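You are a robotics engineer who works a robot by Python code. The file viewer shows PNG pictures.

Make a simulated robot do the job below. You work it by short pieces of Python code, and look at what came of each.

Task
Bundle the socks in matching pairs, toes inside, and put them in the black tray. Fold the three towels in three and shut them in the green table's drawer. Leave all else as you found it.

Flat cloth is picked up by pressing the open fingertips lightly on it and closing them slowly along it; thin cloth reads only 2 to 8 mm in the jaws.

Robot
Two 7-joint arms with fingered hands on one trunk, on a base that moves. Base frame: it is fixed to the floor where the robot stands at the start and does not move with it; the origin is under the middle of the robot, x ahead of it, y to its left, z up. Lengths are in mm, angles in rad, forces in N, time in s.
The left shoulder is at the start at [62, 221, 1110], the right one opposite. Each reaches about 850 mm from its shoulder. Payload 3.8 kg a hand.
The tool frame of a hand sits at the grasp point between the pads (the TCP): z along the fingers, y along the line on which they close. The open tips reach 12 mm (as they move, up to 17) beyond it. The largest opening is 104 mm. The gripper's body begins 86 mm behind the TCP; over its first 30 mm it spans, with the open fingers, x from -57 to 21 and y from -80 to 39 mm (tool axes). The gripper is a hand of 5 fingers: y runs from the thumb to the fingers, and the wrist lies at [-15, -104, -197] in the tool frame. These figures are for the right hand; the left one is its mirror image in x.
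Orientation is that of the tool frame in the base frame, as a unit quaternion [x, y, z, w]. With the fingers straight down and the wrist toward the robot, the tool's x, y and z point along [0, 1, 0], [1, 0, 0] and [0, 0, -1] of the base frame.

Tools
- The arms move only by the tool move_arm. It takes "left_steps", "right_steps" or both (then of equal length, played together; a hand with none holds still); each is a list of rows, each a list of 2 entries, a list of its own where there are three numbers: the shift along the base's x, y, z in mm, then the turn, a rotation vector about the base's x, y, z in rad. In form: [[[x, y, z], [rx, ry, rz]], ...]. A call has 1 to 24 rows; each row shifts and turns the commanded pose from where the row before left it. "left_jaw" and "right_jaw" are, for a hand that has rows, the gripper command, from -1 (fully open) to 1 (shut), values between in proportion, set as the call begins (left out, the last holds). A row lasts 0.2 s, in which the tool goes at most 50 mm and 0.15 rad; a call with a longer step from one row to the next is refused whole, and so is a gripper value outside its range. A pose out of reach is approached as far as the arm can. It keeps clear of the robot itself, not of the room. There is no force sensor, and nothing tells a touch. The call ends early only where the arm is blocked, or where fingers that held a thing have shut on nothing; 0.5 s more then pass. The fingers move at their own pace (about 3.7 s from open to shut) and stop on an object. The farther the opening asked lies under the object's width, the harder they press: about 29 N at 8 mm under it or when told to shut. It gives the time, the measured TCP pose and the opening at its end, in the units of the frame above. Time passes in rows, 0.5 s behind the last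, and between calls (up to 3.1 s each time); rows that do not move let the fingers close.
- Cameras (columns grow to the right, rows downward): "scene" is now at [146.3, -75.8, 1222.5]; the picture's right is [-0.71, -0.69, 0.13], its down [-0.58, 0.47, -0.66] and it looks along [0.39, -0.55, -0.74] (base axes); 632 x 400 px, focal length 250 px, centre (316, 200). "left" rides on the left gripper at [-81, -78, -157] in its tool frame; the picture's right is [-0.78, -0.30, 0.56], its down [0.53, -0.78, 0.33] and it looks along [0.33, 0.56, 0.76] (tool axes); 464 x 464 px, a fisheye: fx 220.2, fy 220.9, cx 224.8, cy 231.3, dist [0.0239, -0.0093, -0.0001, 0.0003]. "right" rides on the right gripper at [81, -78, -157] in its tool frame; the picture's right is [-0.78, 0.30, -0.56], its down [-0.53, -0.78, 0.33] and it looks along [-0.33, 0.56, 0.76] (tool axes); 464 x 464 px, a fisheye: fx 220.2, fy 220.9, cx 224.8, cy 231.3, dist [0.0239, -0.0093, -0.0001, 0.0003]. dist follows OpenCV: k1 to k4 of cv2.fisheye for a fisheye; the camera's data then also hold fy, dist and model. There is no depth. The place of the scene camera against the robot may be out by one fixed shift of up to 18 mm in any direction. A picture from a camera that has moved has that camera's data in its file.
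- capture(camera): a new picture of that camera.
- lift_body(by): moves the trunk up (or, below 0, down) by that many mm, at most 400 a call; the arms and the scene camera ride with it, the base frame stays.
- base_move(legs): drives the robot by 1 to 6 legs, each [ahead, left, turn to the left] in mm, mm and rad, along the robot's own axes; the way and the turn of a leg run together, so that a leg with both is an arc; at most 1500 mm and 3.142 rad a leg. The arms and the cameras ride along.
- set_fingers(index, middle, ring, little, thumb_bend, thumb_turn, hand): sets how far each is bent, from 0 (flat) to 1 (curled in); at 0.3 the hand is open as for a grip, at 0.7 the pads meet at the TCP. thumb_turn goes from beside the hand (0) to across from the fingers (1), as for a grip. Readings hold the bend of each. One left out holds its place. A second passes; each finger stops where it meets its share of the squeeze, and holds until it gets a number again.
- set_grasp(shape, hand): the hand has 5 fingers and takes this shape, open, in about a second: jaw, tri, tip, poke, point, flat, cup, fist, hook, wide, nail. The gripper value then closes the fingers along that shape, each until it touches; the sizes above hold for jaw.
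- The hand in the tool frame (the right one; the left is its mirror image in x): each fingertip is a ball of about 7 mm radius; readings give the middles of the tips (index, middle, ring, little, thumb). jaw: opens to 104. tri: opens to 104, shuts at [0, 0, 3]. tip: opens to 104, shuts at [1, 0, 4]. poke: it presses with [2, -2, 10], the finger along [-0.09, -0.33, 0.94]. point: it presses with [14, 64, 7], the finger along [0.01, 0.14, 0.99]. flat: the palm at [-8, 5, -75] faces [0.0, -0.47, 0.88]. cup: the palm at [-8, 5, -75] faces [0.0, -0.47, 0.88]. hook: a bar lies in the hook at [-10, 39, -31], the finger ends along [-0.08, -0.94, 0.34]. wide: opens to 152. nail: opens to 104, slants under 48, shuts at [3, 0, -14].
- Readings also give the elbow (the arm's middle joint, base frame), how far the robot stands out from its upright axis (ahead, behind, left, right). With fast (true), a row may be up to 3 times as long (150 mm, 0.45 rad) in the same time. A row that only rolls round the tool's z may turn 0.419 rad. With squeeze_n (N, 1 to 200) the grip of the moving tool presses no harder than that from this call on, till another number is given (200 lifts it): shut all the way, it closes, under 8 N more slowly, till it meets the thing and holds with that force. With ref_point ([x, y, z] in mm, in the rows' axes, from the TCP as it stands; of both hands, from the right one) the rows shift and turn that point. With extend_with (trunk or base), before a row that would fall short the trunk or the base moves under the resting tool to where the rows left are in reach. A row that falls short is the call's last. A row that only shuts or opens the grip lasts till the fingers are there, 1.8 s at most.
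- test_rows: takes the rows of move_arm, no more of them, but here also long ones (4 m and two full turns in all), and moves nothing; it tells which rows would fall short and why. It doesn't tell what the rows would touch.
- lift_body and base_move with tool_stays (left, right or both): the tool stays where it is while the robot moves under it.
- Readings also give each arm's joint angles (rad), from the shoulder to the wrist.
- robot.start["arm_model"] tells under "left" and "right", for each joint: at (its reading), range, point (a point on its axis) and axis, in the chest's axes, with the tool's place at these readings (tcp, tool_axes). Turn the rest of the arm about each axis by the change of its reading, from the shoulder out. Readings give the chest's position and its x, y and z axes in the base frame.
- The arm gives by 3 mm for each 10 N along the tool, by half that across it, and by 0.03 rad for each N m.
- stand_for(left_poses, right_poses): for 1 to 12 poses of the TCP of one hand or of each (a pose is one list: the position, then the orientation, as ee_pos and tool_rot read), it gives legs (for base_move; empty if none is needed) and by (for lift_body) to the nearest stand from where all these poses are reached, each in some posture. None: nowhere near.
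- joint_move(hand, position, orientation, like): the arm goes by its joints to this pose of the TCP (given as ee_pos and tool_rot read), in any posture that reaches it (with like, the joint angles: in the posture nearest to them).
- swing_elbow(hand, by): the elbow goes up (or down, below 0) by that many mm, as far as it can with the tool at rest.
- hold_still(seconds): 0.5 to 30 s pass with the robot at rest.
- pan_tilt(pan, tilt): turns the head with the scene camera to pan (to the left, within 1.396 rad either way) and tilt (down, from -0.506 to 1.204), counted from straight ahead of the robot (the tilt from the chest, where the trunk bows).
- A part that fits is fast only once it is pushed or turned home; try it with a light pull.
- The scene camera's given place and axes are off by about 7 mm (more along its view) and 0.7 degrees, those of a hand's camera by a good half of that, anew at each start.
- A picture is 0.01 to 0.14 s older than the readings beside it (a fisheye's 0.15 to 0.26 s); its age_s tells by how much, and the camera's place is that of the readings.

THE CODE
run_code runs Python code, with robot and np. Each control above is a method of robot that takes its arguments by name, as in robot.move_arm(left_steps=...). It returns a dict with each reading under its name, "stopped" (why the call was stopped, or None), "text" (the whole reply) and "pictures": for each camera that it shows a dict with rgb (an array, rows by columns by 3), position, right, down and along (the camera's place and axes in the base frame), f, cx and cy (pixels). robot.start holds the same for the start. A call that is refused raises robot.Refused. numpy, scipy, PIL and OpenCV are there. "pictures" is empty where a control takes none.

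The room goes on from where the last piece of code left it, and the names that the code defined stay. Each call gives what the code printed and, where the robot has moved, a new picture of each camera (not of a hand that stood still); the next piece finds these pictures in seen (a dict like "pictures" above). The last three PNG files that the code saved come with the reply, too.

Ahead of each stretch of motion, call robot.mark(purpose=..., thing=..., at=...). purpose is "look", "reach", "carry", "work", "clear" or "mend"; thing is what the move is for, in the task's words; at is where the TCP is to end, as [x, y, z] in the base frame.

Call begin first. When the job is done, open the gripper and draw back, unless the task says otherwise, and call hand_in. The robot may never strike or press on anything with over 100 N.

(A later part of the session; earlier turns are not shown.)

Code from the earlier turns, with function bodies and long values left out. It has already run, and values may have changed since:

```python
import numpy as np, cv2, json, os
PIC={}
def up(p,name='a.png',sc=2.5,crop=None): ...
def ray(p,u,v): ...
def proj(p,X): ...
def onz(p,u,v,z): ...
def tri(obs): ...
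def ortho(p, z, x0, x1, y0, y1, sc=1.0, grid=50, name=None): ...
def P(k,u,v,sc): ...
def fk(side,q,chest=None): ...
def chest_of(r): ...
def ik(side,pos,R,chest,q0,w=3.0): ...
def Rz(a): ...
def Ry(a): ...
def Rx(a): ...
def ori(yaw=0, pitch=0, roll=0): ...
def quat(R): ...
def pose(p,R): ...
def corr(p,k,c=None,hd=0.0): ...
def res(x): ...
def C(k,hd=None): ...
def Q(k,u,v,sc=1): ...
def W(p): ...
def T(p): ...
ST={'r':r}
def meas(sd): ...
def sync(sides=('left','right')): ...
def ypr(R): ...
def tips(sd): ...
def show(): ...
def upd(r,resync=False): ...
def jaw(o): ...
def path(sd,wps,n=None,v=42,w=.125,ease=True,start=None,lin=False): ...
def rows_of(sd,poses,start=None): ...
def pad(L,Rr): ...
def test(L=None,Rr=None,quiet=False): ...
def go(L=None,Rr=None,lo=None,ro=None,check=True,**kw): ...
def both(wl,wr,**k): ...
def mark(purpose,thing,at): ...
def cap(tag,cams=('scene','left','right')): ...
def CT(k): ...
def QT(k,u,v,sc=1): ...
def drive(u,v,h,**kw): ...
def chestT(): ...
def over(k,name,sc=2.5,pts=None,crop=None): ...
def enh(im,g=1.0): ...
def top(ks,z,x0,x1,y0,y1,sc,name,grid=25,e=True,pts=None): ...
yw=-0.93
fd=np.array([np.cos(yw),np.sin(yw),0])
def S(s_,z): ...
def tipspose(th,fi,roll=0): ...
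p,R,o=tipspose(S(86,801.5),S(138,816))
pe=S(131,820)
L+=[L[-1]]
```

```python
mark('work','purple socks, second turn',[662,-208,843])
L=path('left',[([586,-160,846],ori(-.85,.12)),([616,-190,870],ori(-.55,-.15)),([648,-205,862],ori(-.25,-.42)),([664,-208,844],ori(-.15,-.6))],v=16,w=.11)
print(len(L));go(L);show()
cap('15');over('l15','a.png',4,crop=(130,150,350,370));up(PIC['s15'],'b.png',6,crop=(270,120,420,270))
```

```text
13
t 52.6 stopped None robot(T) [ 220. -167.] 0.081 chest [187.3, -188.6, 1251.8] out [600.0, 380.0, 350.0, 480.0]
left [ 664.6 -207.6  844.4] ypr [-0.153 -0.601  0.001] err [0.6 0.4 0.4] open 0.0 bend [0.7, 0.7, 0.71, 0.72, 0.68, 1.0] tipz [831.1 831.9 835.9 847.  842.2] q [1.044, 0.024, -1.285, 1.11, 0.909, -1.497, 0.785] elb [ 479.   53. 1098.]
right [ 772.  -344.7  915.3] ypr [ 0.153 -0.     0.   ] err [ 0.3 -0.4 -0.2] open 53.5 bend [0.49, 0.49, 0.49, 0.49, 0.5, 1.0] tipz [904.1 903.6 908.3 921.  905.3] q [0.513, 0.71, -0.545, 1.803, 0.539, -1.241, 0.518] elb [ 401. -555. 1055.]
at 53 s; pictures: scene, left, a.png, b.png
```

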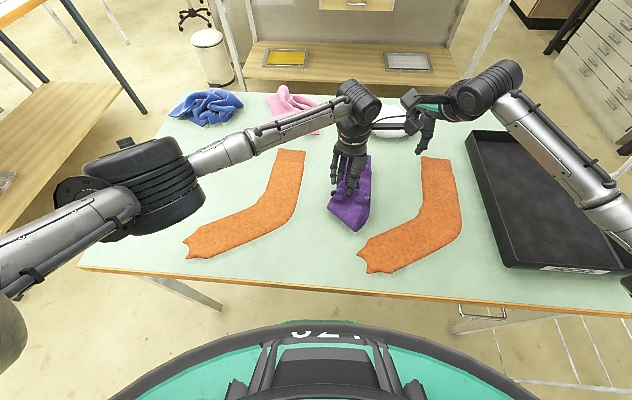

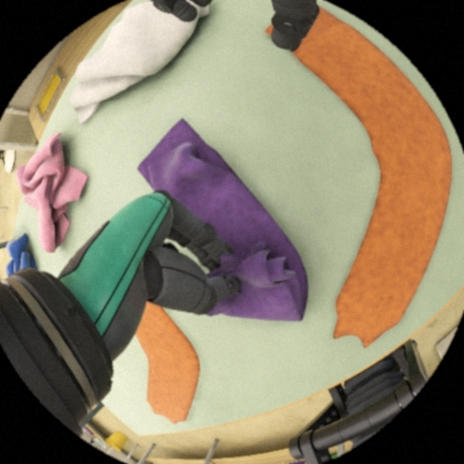

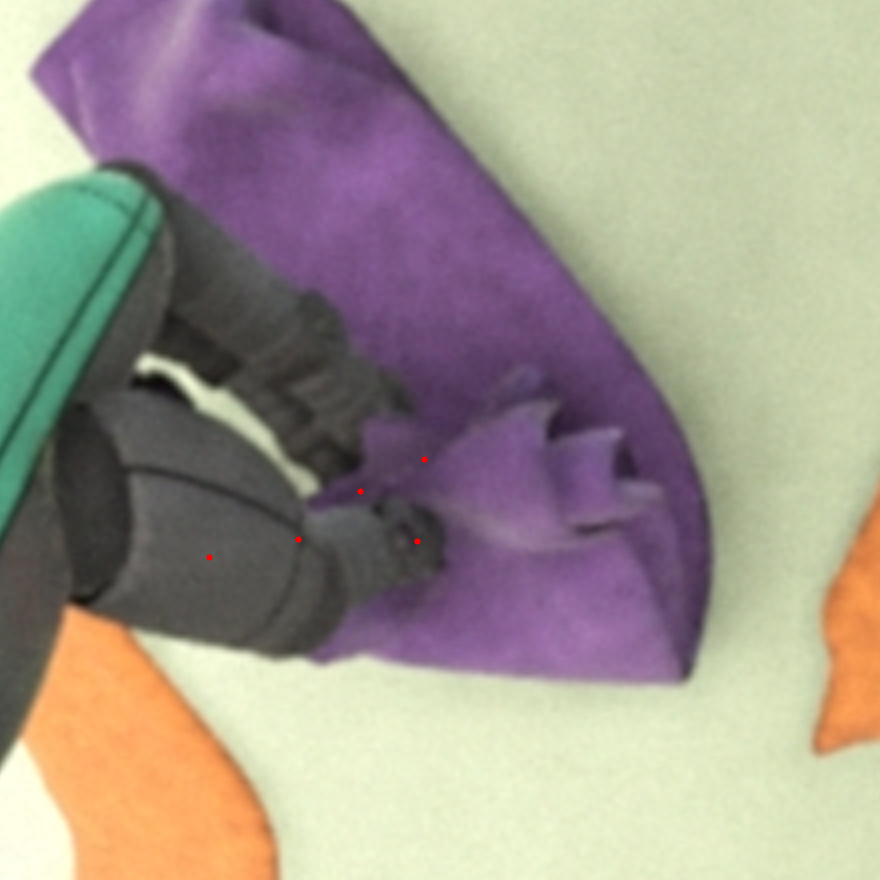

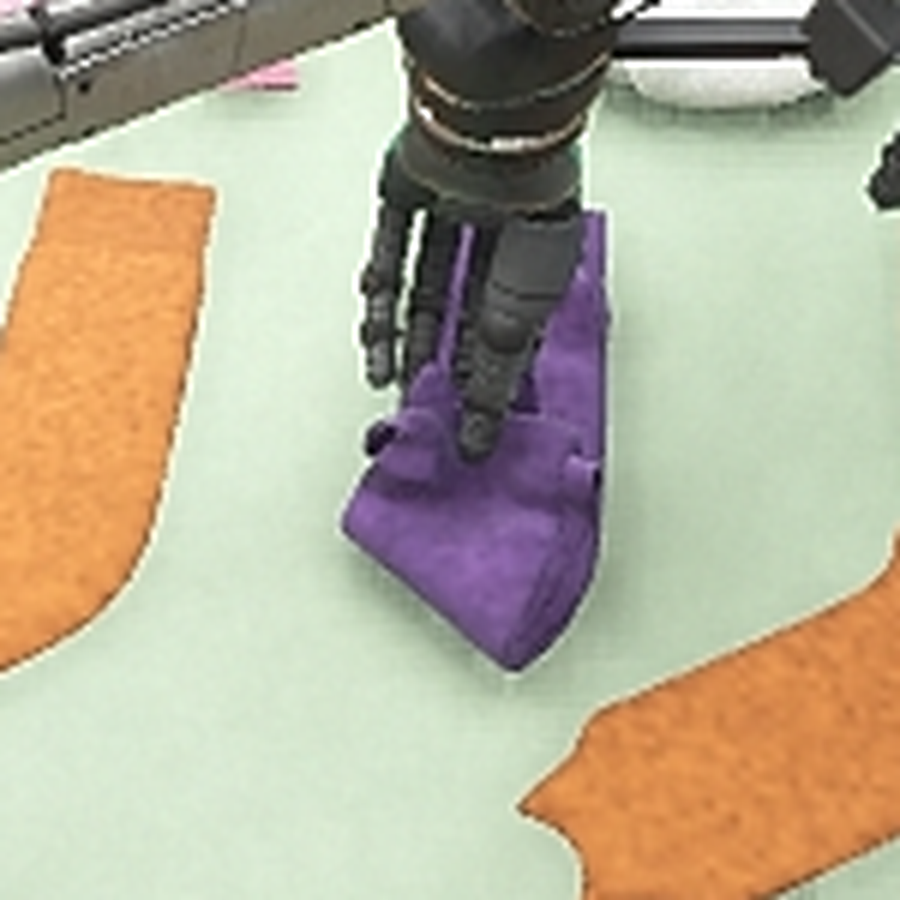

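```python
mark('work','purple socks, second turn',[682,-212,840])
L=path('left',[([680,-212,841],ori(-.12,-.6))],n=3,ease=False)
go(L)
mark('clear','purple socks',[660,-190,910])
L=path('left',[([688,-213,841],ori(-.12,-.6))],n=4,ease=False)
L+=path('left',[([712,-215,862],ori(-.12,-.52)),([665,-190,915],ori(-.3,-.15))],v=16,w=.09,start=L[-1])
go(L,lo=30);show()
cap('16');over('l16','a.png',4,crop=(130,130,350,350));top(['s16','l16'],815,520,860,-290,-90,3,'b.png')
```

```text
t 56.6 stopped None robot(T) [ 220. -167.] 0.079 chest [187.2, -188.2, 1251.8] out [600.0, 380.0, 360.0, 480.0]
left [ 665.4 -189.6  914.6] ypr [-0.303 -0.147 -0.001] err [ 0.4  0.4 -0.4] open 30.7 bend [0.58, 0.58, 0.59, 0.58, 0.58, 1.0] tipz [900.8 900.  904.8 915.2 908.2] q [1.208, 0.377, -1.494, 1.752, 0.756, -1.295, 1.045] elb [ 481.  155. 1139.]
right [ 771.8 -344.5  915.4] ypr [ 0.153 -0.     0.   ] err [ 0.2 -0.2 -0.1] open 53.5 bend [0.49, 0.49, 0.49, 0.49, 0.5, 1.0] tipz [904.2 903.7 908.4 921.1 905.4] q [0.513, 0.71, -0.545, 1.803, 0.541, -1.241, 0.518] elb [ 401. -555. 1054.]
at 57 s; pictures: scene, left, a.png, b.png
```

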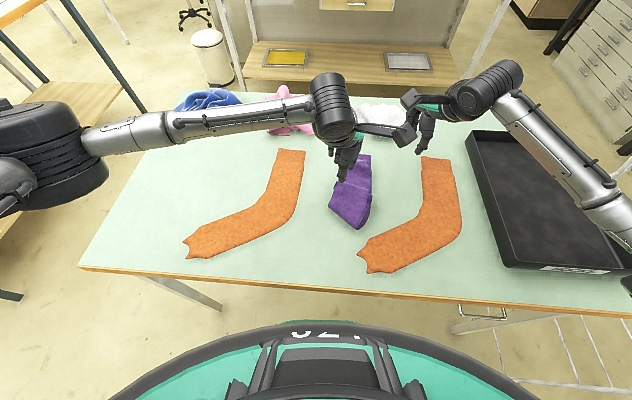

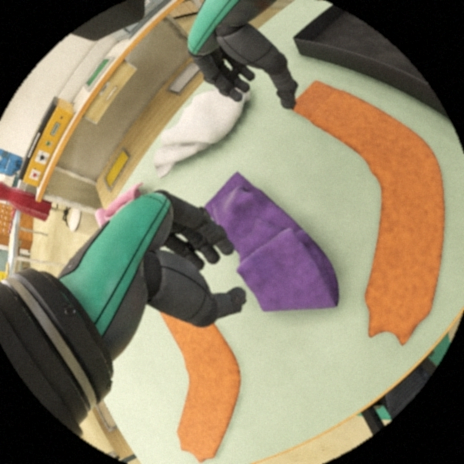

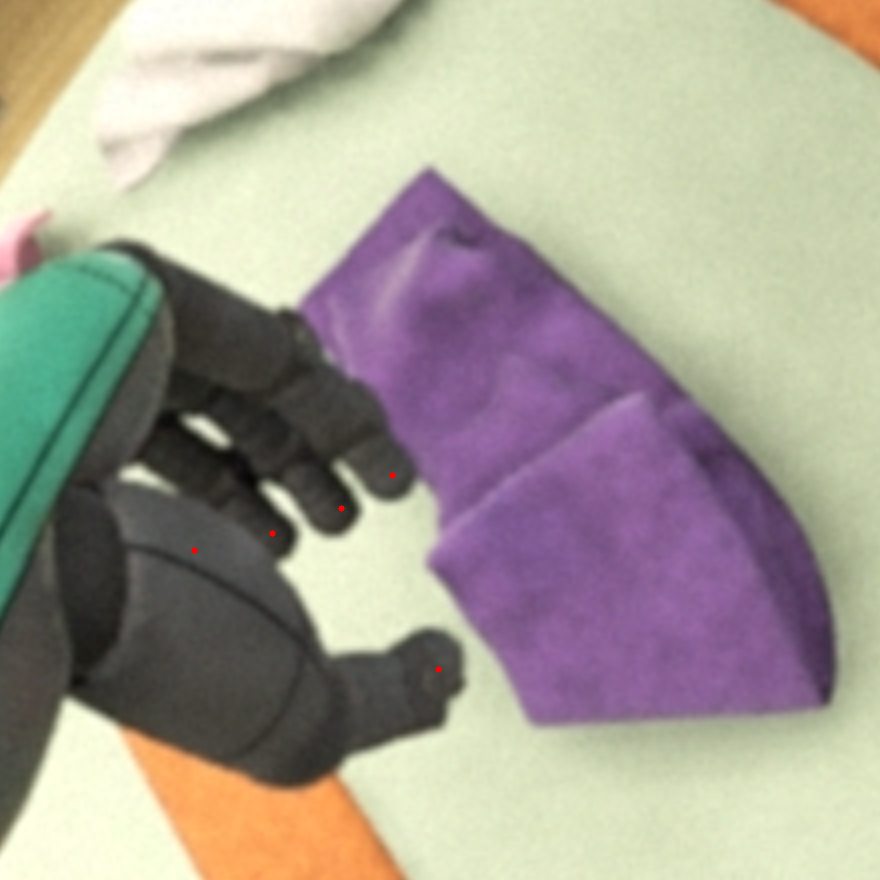

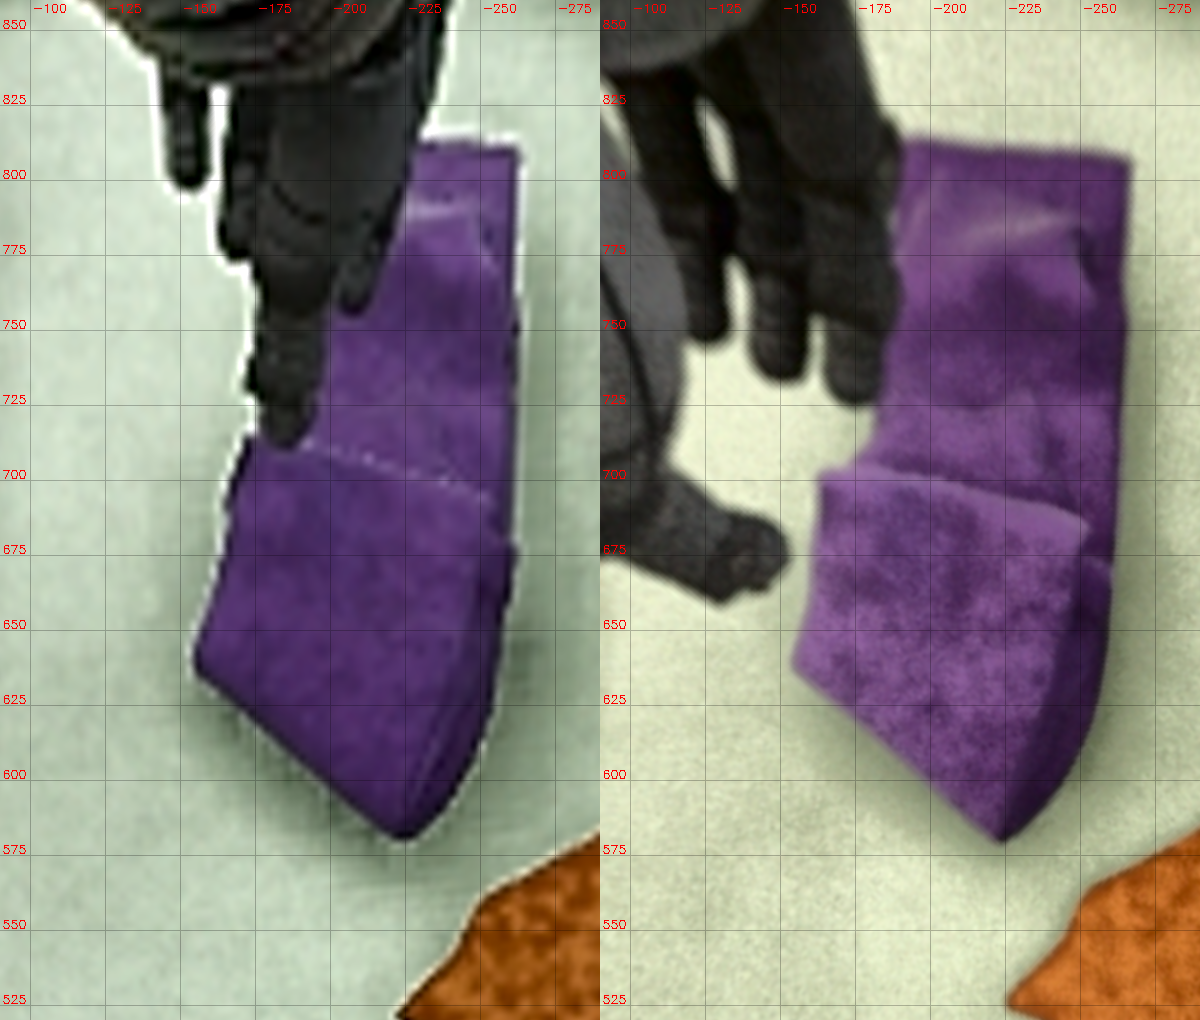

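```python
p,R,o=tipspose([578,-204,801],[634,-209,814]);print(p,ypr(R),o)
mark('reach','purple socks, packet',p)
Rr=path('right',[([690,-290,915],ori(0.05,.1)),(p+[0,-8,50],R),(p+[0,0,20],R),(p,R)],v=20,w=.1)
L=path('left',[([560,0,930],ori(-.9))],n=8)
go(L,Rr,ro=o,lo=54);show()
cap('17',('right',));over('r17','a.png',4,crop=(110,170,330,390))
pe=np.array([627,-208.4,819.])
Rr=path('right',[(pe,R)],n=9,ease=False);Rr+=[Rr[-1]]
go(Rr=Rr,ro=0);show();print(ST['r']['right_fingertips'])
cap('18');over('r18','b.png',4,crop=(110,170,330,390))
```

```text
[ 605.21464673 -206.42987917  817.91002981] [-8.90495826e-02  2.27229668e-01 -6.93889390e-18] 43.706152185014034
t 60.2 stopped None robot(T) [ 220. -167.] 0.079 chest [186.8, -188.2, 1252.2] out [430.0, 380.0, 560.0, 400.0]
left [5.600e+02 2.000e-01 9.302e+02] ypr [-0.899 -0.001  0.002] err [0.  0.2 0.2] open 52.8 bend [0.49, 0.49, 0.5, 0.49, 0.5, 1.0] tipz [919.2 919.2 923.  934.3 919.6] q [1.171, 1.309, -1.532, 2.307, 1.159, -0.719, 0.089] elb [ 301.  335. 1206.]
right [ 604.7 -205.9  818.4] ypr [-0.089  0.223  0.003] err [-0.5  0.5  0.5] open 43.9 bend [0.53, 0.54, 0.53, 0.53, 0.52, 1.0] tipz [814.4 812.9 817.6 829.9 801.8] q [0.105, 0.485, -0.948, 2.051, -0.489, -1.354, 1.244] elb [ 303. -498.  982.]
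t 62.7 stopped None robot(T) [ 220. -167.] 0.081 chest [186.3, -188.0, 1251.9] out [440.0, 380.0, 560.0, 400.0]
left [5.597e+02 3.000e-01 9.302e+02] ypr [-0.899 -0.001  0.002] err [-0.3  0.3  0.2] open 52.8 bend [0.49, 0.49, 0.5, 0.49, 0.5, 1.0] tipz [919.2 919.2 923.  934.3 919.6] q [1.171, 1.309, -1.532, 2.307, 1.159, -0.719, 0.089] elb [ 301.  335. 1206.]
right [ 626.6 -207.9  821. ] ypr [-0.09   0.228  0.002] err [-0.4  0.5  2. ] open 0.0 bend [0.7, 0.7, 0.72, 0.72, 0.7, 1.0] tipz [810.6 811.6 814.5 825.4 808.2] q [0.143, 0.471, -0.918, 2.012, -0.447, -1.332, 1.218] elb [ 314. -494.  982.]
[[8.3, 2.2, 4.0], [-11.2, 5.0, 3.6], [-28.7, 0.0, -0.6], [-42.8, 2.1, -11.3], [-0.4, -9.7, 3.7]]
at 63 s; pictures: scene, right, left, a.png, b.png
```

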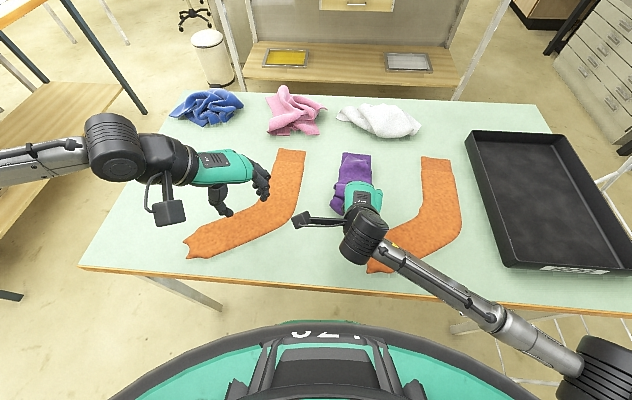

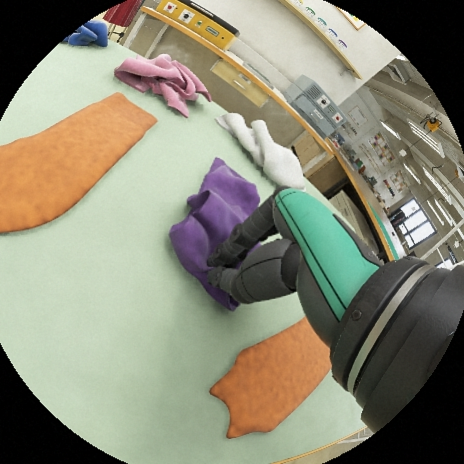

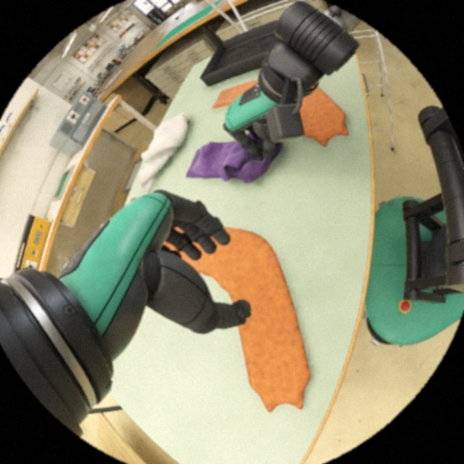

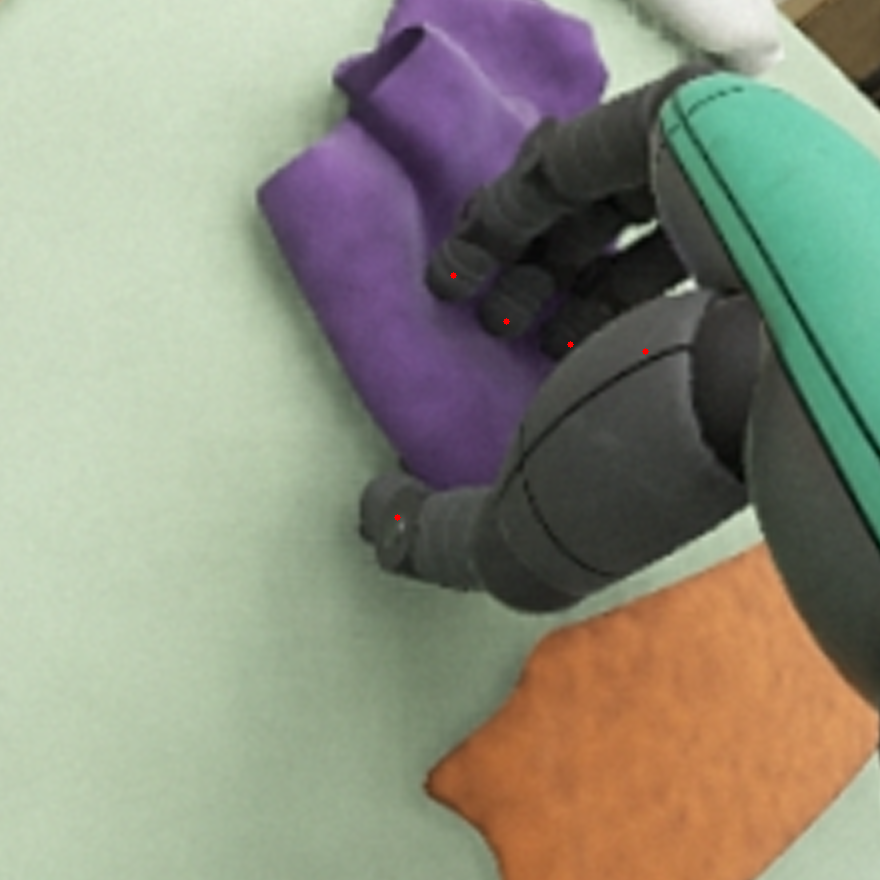

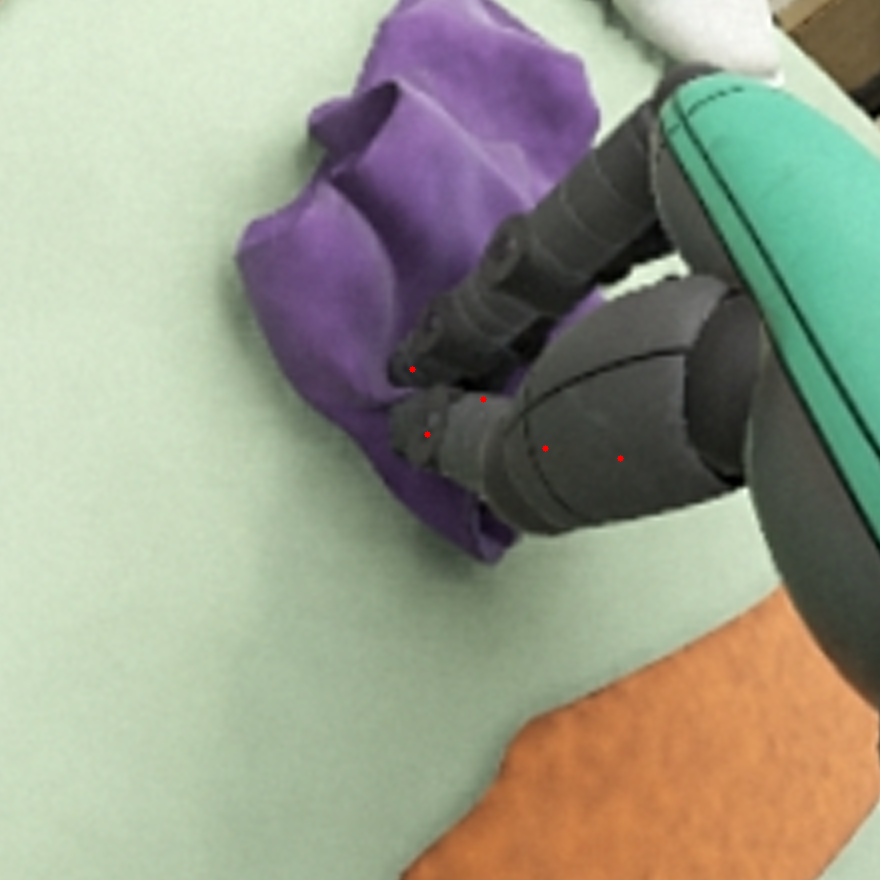

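```python
mark('work','purple socks, last turn',[745,-218,850])
Rr=path('right',[([633,-209,845],ori(-.09,.12)),([648,-211,868],ori(-.09,0))],v=14,w=.08)
go(Rr=Rr);show()
cap('19');over('r19','a.png',4,crop=(110,170,330,390));up(PIC['l19'],'b.png',6,crop=(170,90,330,210))
```

```text
t 64.6 stopped None robot(T) [ 220. -167.] 0.079 chest [187.5, -188.0, 1251.3] out [470.0, 380.0, 560.0, 390.0]
left [5.603e+02 3.000e-01 9.301e+02] ypr [-0.899 -0.001  0.002] err [0.3 0.3 0.1] open 52.8 bend [0.49, 0.49, 0.5, 0.49, 0.5, 1.0] tipz [919.1 919.1 922.9 934.2 919.5] q [1.173, 1.309, -1.531, 2.309, 1.161, -0.721, 0.089] elb [ 301.  335. 1206.]
right [ 647.9 -211.3  867.3] ypr [-0.087 -0.001 -0.002] err [-0.1 -0.3 -0.7] open 0.0 bend [0.7, 0.7, 0.72, 0.72, 0.7, 1.0] tipz [855.9 856.4 860.9 871.7 857.5] q [0.295, 0.41, -0.777, 2.039, -0.068, -1.555, 0.993] elb [ 356. -477.  987.]
at 65 s; pictures: scene, right, a.png, b.png
```

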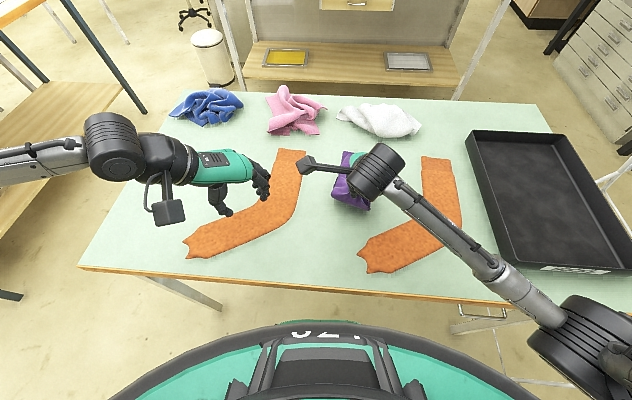

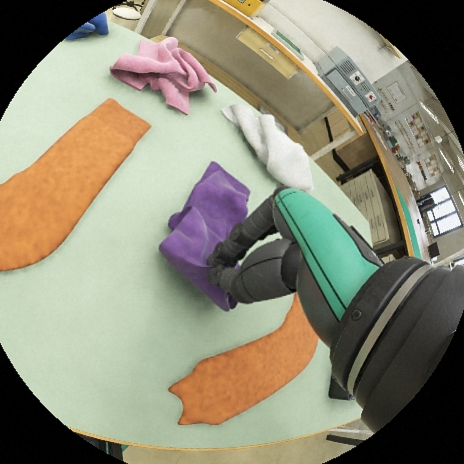

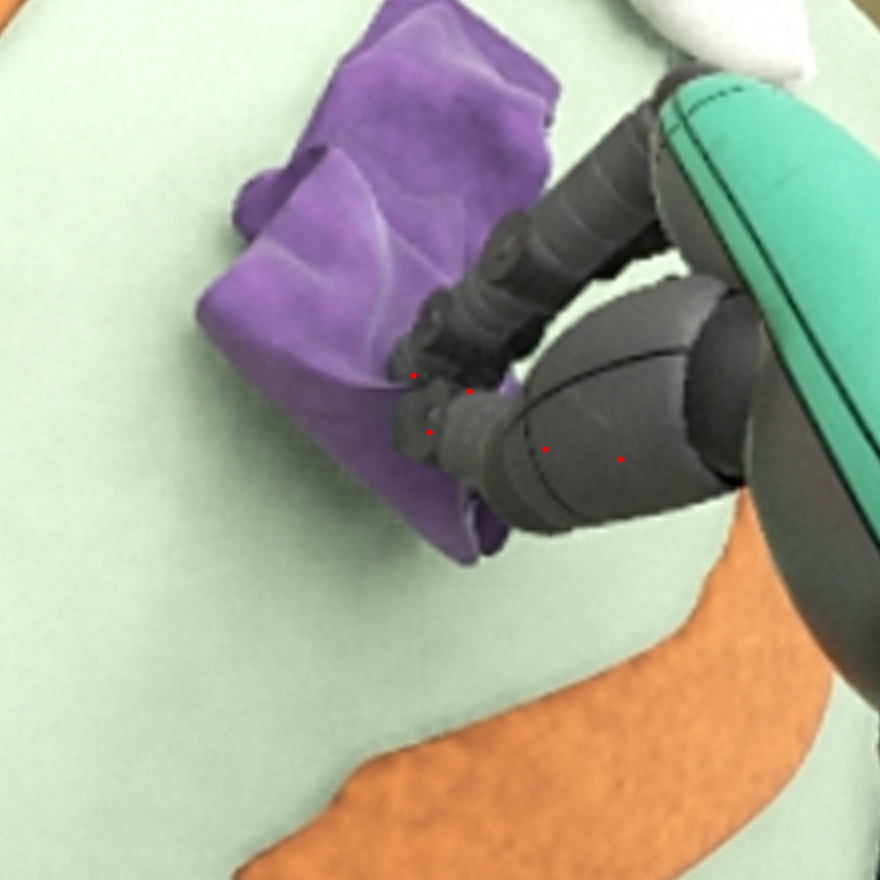

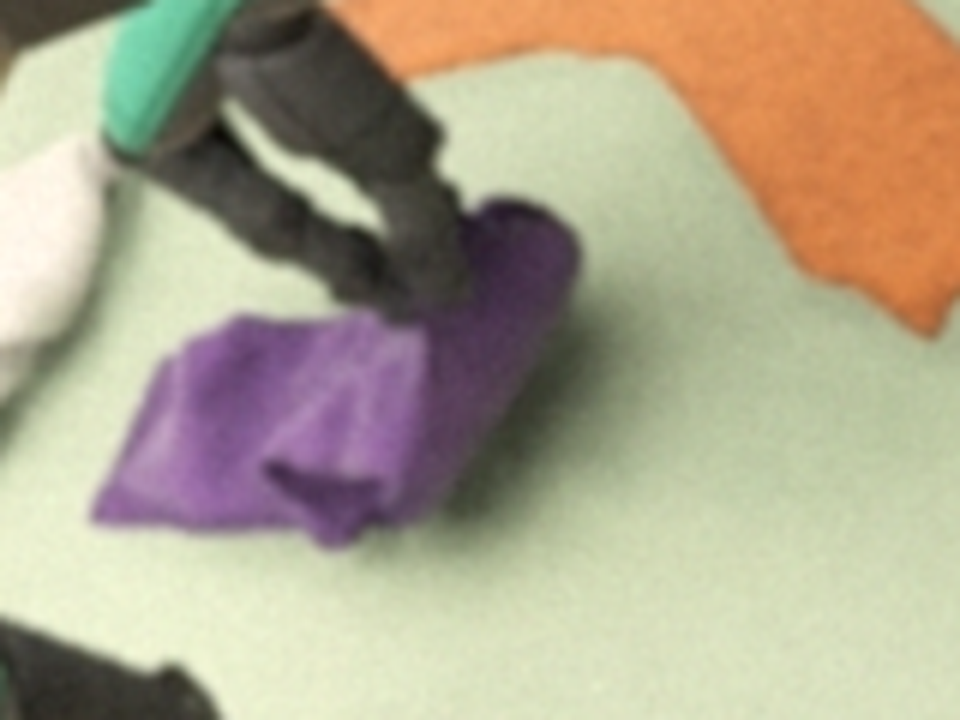

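```python
Rr=path('right',[([690,-215,893],ori(-.08,-.15)),([745,-219,884],ori(-.06,-.35)),([783,-222,848],ori(-.05,-.5))],v=18,w=.09)
go(Rr=Rr);show()
cap('20');over('r20','a.png',4,crop=(110,170,330,390));up(PIC['l20'],'b.png',6,crop=(130,90,290,210));up(PIC['s20'],'c.png',6,crop=(290,110,420,240))
```

```text
t 67.7 stopped None robot(T) [ 220. -167.] 0.079 chest [187.3, -188.1, 1251.7] out [640.0, 380.0, 560.0, 340.0]
left [5.602e+02 3.000e-01 9.301e+02] ypr [-0.899 -0.001  0.002] err [0.2 0.3 0.1] open 52.8 bend [0.49, 0.49, 0.5, 0.49, 0.5, 1.0] tipz [919.1 919.1 922.9 934.2 919.5] q [1.173, 1.309, -1.531, 2.307, 1.161, -0.719, 0.089] elb [ 301.  335. 1206.]
right [ 783.5 -222.3  847.8] ypr [-0.05  -0.499  0.003] err [ 0.5 -0.3 -0.2] open 0.0 bend [0.7, 0.7, 0.72, 0.72, 0.7, 1.0] tipz [835.7 833.7 841.3 849.6 842.7] q [0.873, 0.129, -0.644, 0.998, 0.461, -1.529, 0.574] elb [ 492. -389. 1069.]
at 68 s; pictures: scene, right, a.png, b.png, c.png
```

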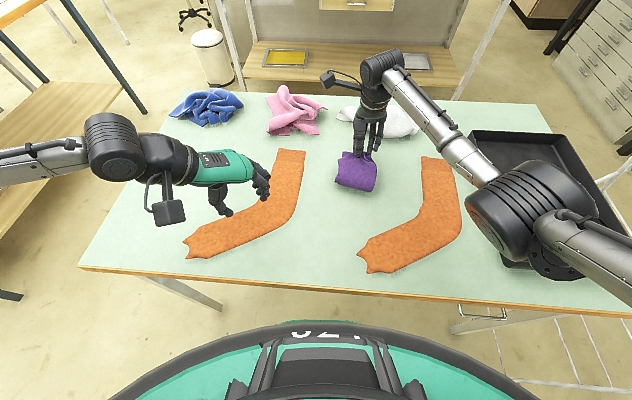

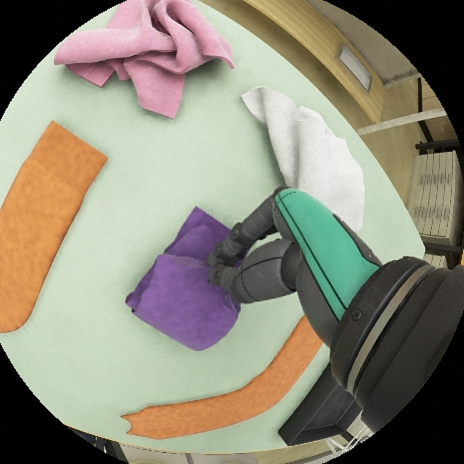

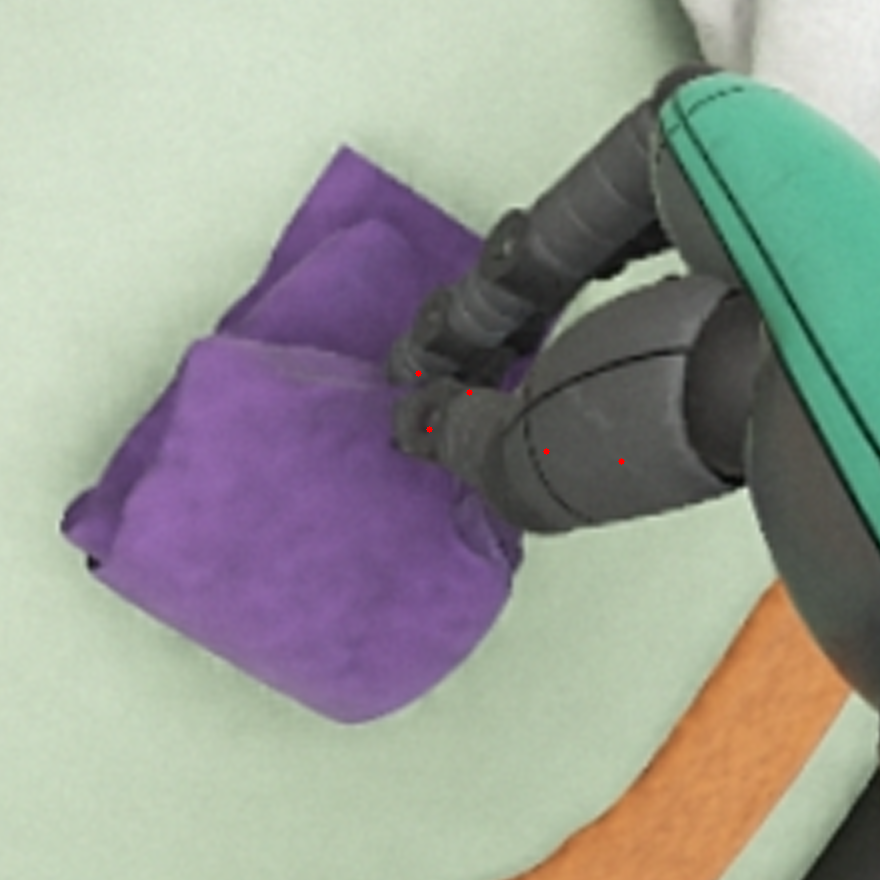

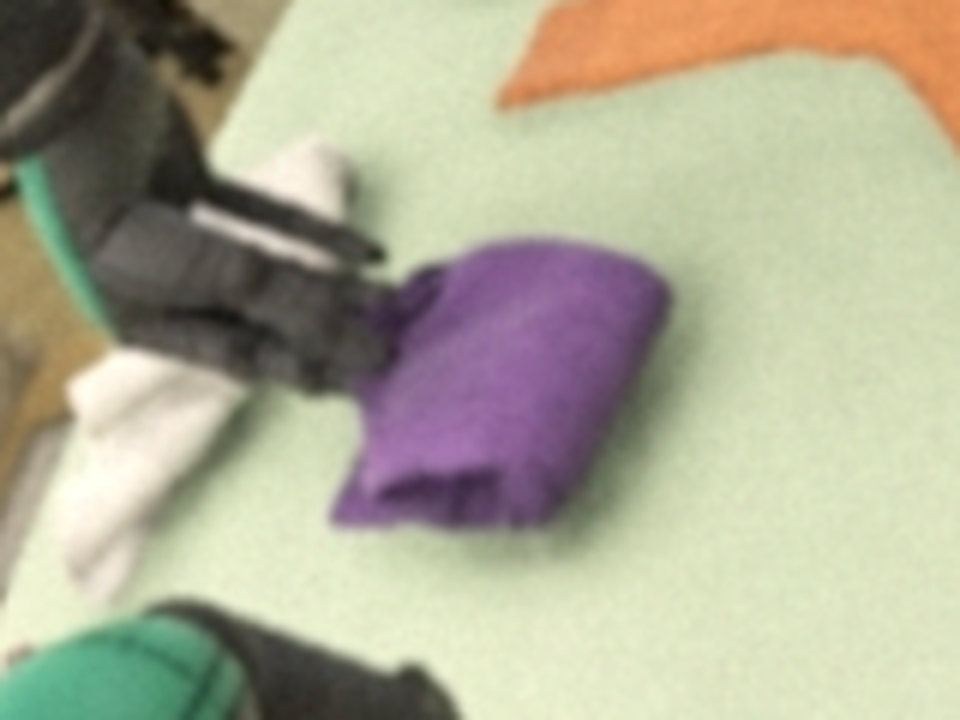

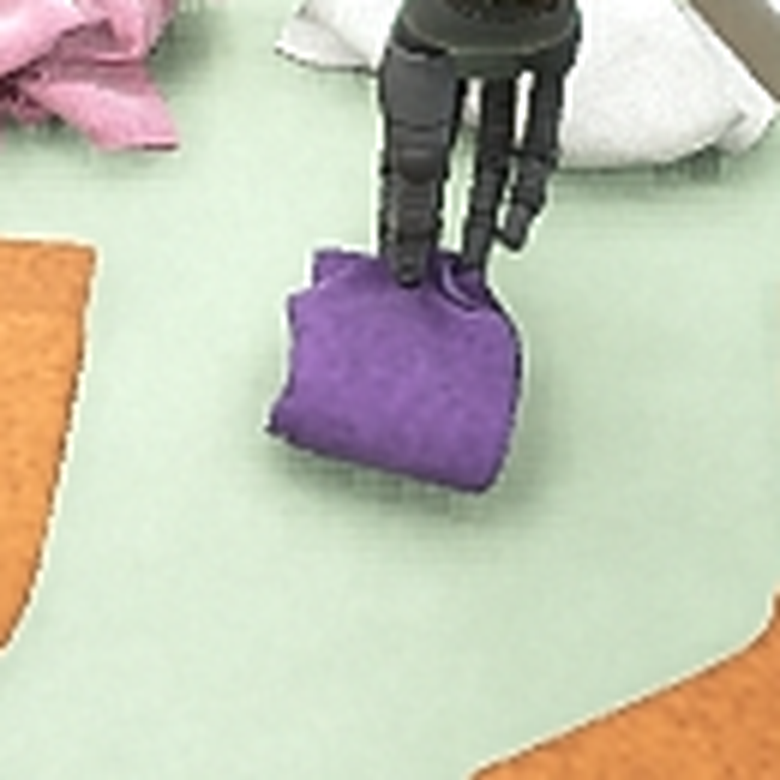

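```python
Rr=path('right',[([803,-223,836],ori(-.05,-.5))],n=3,ease=False);go(Rr=Rr)
mark('clear','purple socks',[780,-225,905])
Rr=path('right',[([808,-223,837],ori(-.05,-.48))],n=3,ease=False)
Rr+=path('right',[([820,-223,862],ori(-.05,-.35)),([780,-225,905],ori(-.05,0))],v=16,w=.09,start=Rr[-1])
go(Rr=Rr,ro=26);show()
cap('21');over('r21','a.png',4,crop=(90,170,310,390));up(PIC['l21'],'b.png',6,crop=(130,90,290,210));top(['s21','r21'],820,640,880,-320,-120,3,'c.png')
```

```text
t 71.6 stopped None robot(T) [ 220. -167.] 0.079 chest [187.5, -188.1, 1251.7] out [610.0, 380.0, 560.0, 380.0]
left [5.604e+02 3.000e-01 9.300e+02] ypr [-0.899 -0.001  0.002] err [0.4 0.3 0. ] open 52.8 bend [0.49, 0.49, 0.5, 0.49, 0.5, 1.0] tipz [919.  919.  922.8 934.1 919.4] q [1.173, 1.309, -1.531, 2.307, 1.161, -0.719, 0.089] elb [ 301.  335. 1206.]
right [ 780.2 -225.1  904.3] ypr [-0.051  0.001  0.002] err [ 0.2 -0.1 -0.7] open 27.8 bend [0.6, 0.6, 0.6, 0.6, 0.59, 1.0] tipz [892.9 892.9 897.8 910.  894. ] q [0.627, 0.344, -0.703, 1.653, 0.162, -1.428, 0.813] elb [ 439. -454. 1027.]
at 72 s; pictures: scene, right, a.png, b.png, c.png
```

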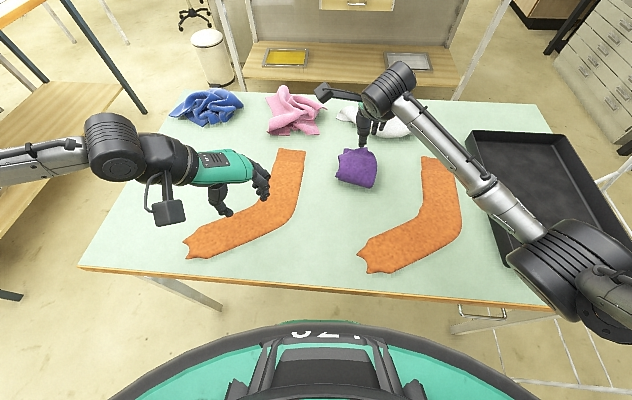

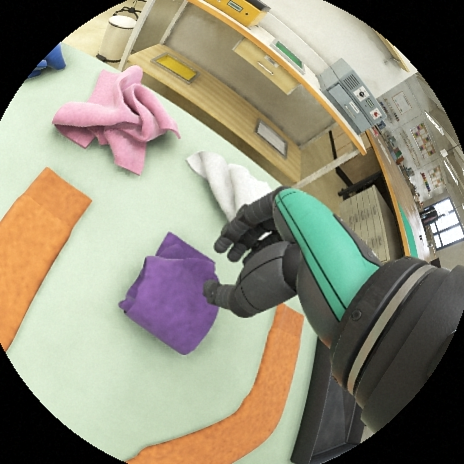

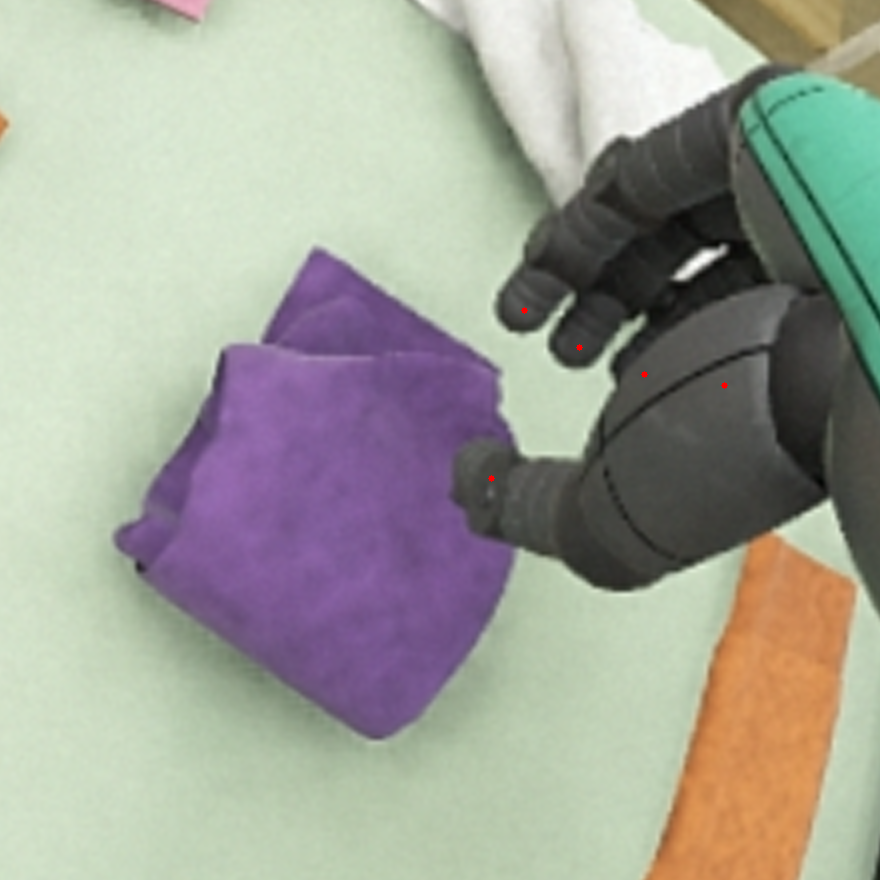

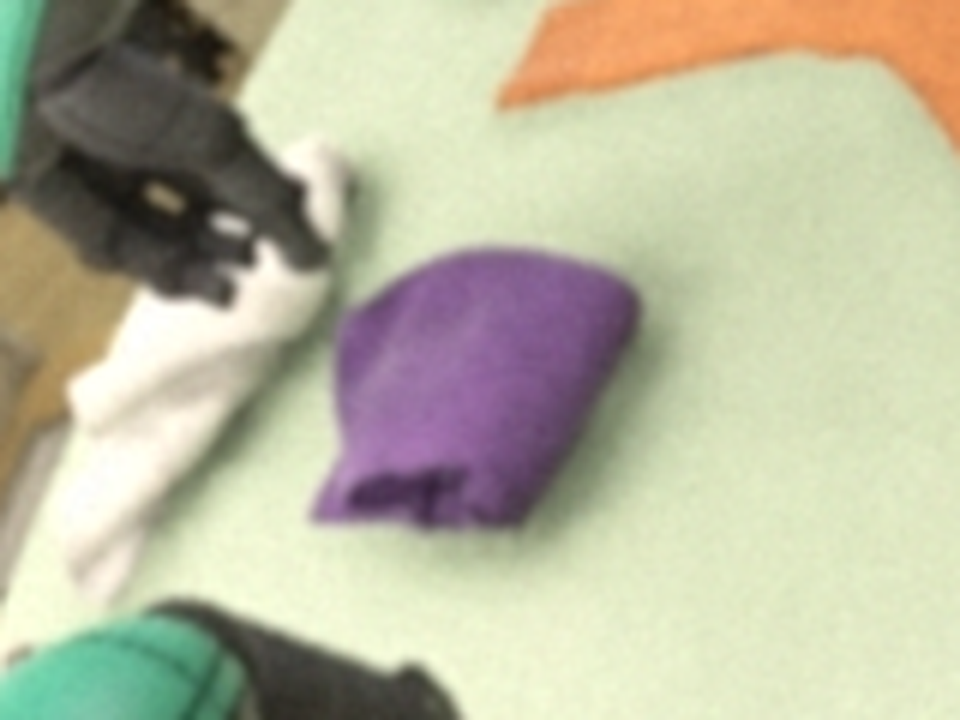

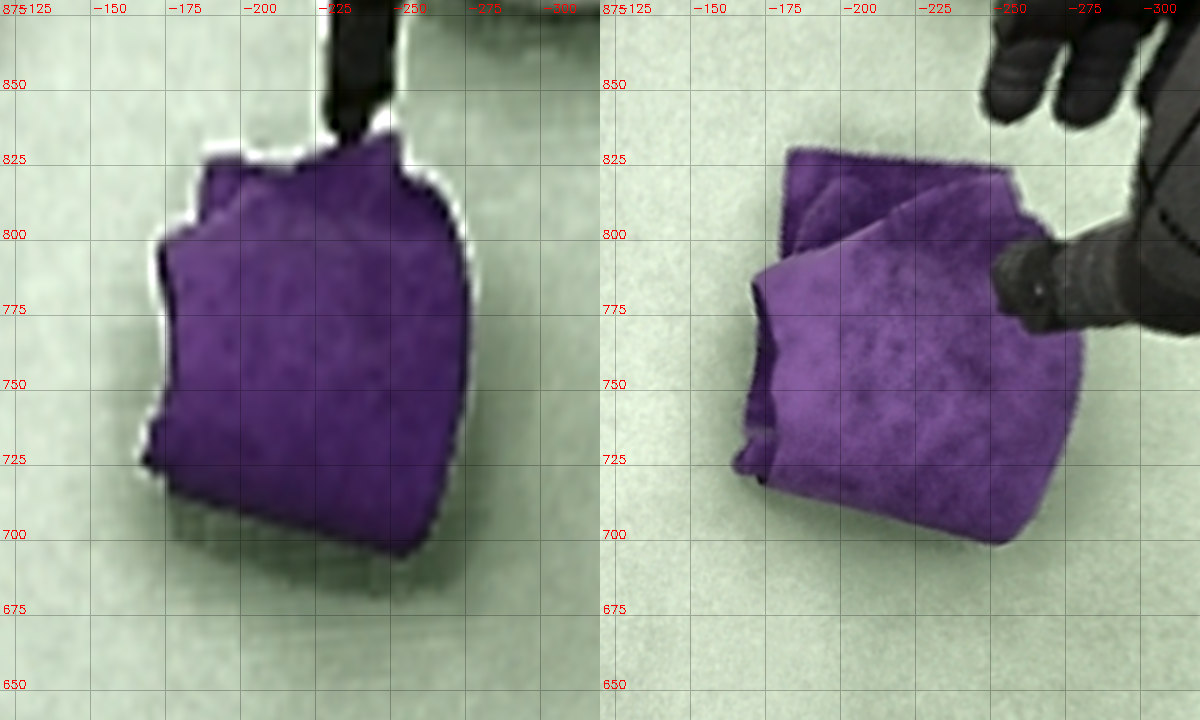

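```python
p,R,o=tipspose([700,-207,801],[819,-213,803]);print(p,ypr(R),o)
mark('reach','purple sock bundle',p)
Rr=path('right',[(p+[0,0,60],R)],n=7)
Rr+=[Rr[-1]]*3
Rr+=path('right',[(p,R)],n=6,start=Rr[-1])
go(Rr=Rr,ro=104);show()
cap('22',('right',));over('r22','a.png',3,crop=(90,150,360,420))
go(Rr=[(p,R)]*12,ro=38);show();print(ST['r']['right_fingertips'])
cap('23');over('r23','b.png',3,crop=(90,150,360,420));up(PIC['l23'],'c.png',6,crop=(130,90,290,210))
```

```text
[ 759.4413339  -209.99704205  812.49950704] [-5.03775072e-02  1.67838242e-02  3.46944695e-18] 105.16794871105233
t 75.2 stopped None robot(T) [ 220. -167.] 0.079 chest [187.2, -188.0, 1251.8] out [610.0, 380.0, 560.0, 370.0]
left [5.601e+02 2.000e-01 9.301e+02] ypr [-0.899 -0.001  0.002] err [0.1 0.2 0.1] open 52.8 bend [0.49, 0.49, 0.5, 0.49, 0.5, 1.0] tipz [919.1 919.1 922.9 934.2 919.5] q [1.171, 1.309, -1.532, 2.307, 1.161, -0.719, 0.089] elb [ 301.  335. 1206.]
right [ 759.6 -210.2  812.9] ypr [-0.051  0.017  0.001] err [ 0.2 -0.2  0.4] open 97.4 bend [0.3, 0.3, 0.3, 0.3, 0.35, 0.97] tipz [803.9 803.2 805.8 826.4 804.1] q [0.513, 0.321, -0.792, 1.536, 0.03, -1.227, 0.927] elb [ 412. -447. 1006.]
t 80.5 stopped None robot(T) [ 220. -167.] 0.079 chest [187.3, -188.0, 1251.8] out [590.0, 380.0, 560.0, 370.0]
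left [5.602e+02 3.000e-01 9.301e+02] ypr [-0.899 -0.001  0.002] err [0.2 0.3 0.1] open 52.8 bend [0.49, 0.49, 0.5, 0.49, 0.5, 1.0] tipz [919.1 919.1 922.9 934.2 919.5] q [1.171, 1.309, -1.532, 2.307, 1.161, -0.719, 0.089] elb [ 301.  335. 1206.]
right [ 759.9 -210.4  812.9] ypr [-0.051  0.017  0.001] err [ 0.4 -0.4  0.4] open 24.0 bend [0.62, 0.62, 0.65, 0.66, 0.61, 1.0] tipz [803.2 803.6 805.4 817.7 802.6] q [0.513, 0.321, -0.792, 1.536, 0.031, -1.227, 0.927] elb [ 412. -447. 1006.]
[[5.7, 18.2, 3.0], [-11.6, 17.8, 2.6], [-27.4, 13.7, 0.7], [-43.1, 15.1, -11.6], [-0.1, -18.6, 3.0]]
at 81 s; pictures: scene, right, a.png, b.png, c.png
```

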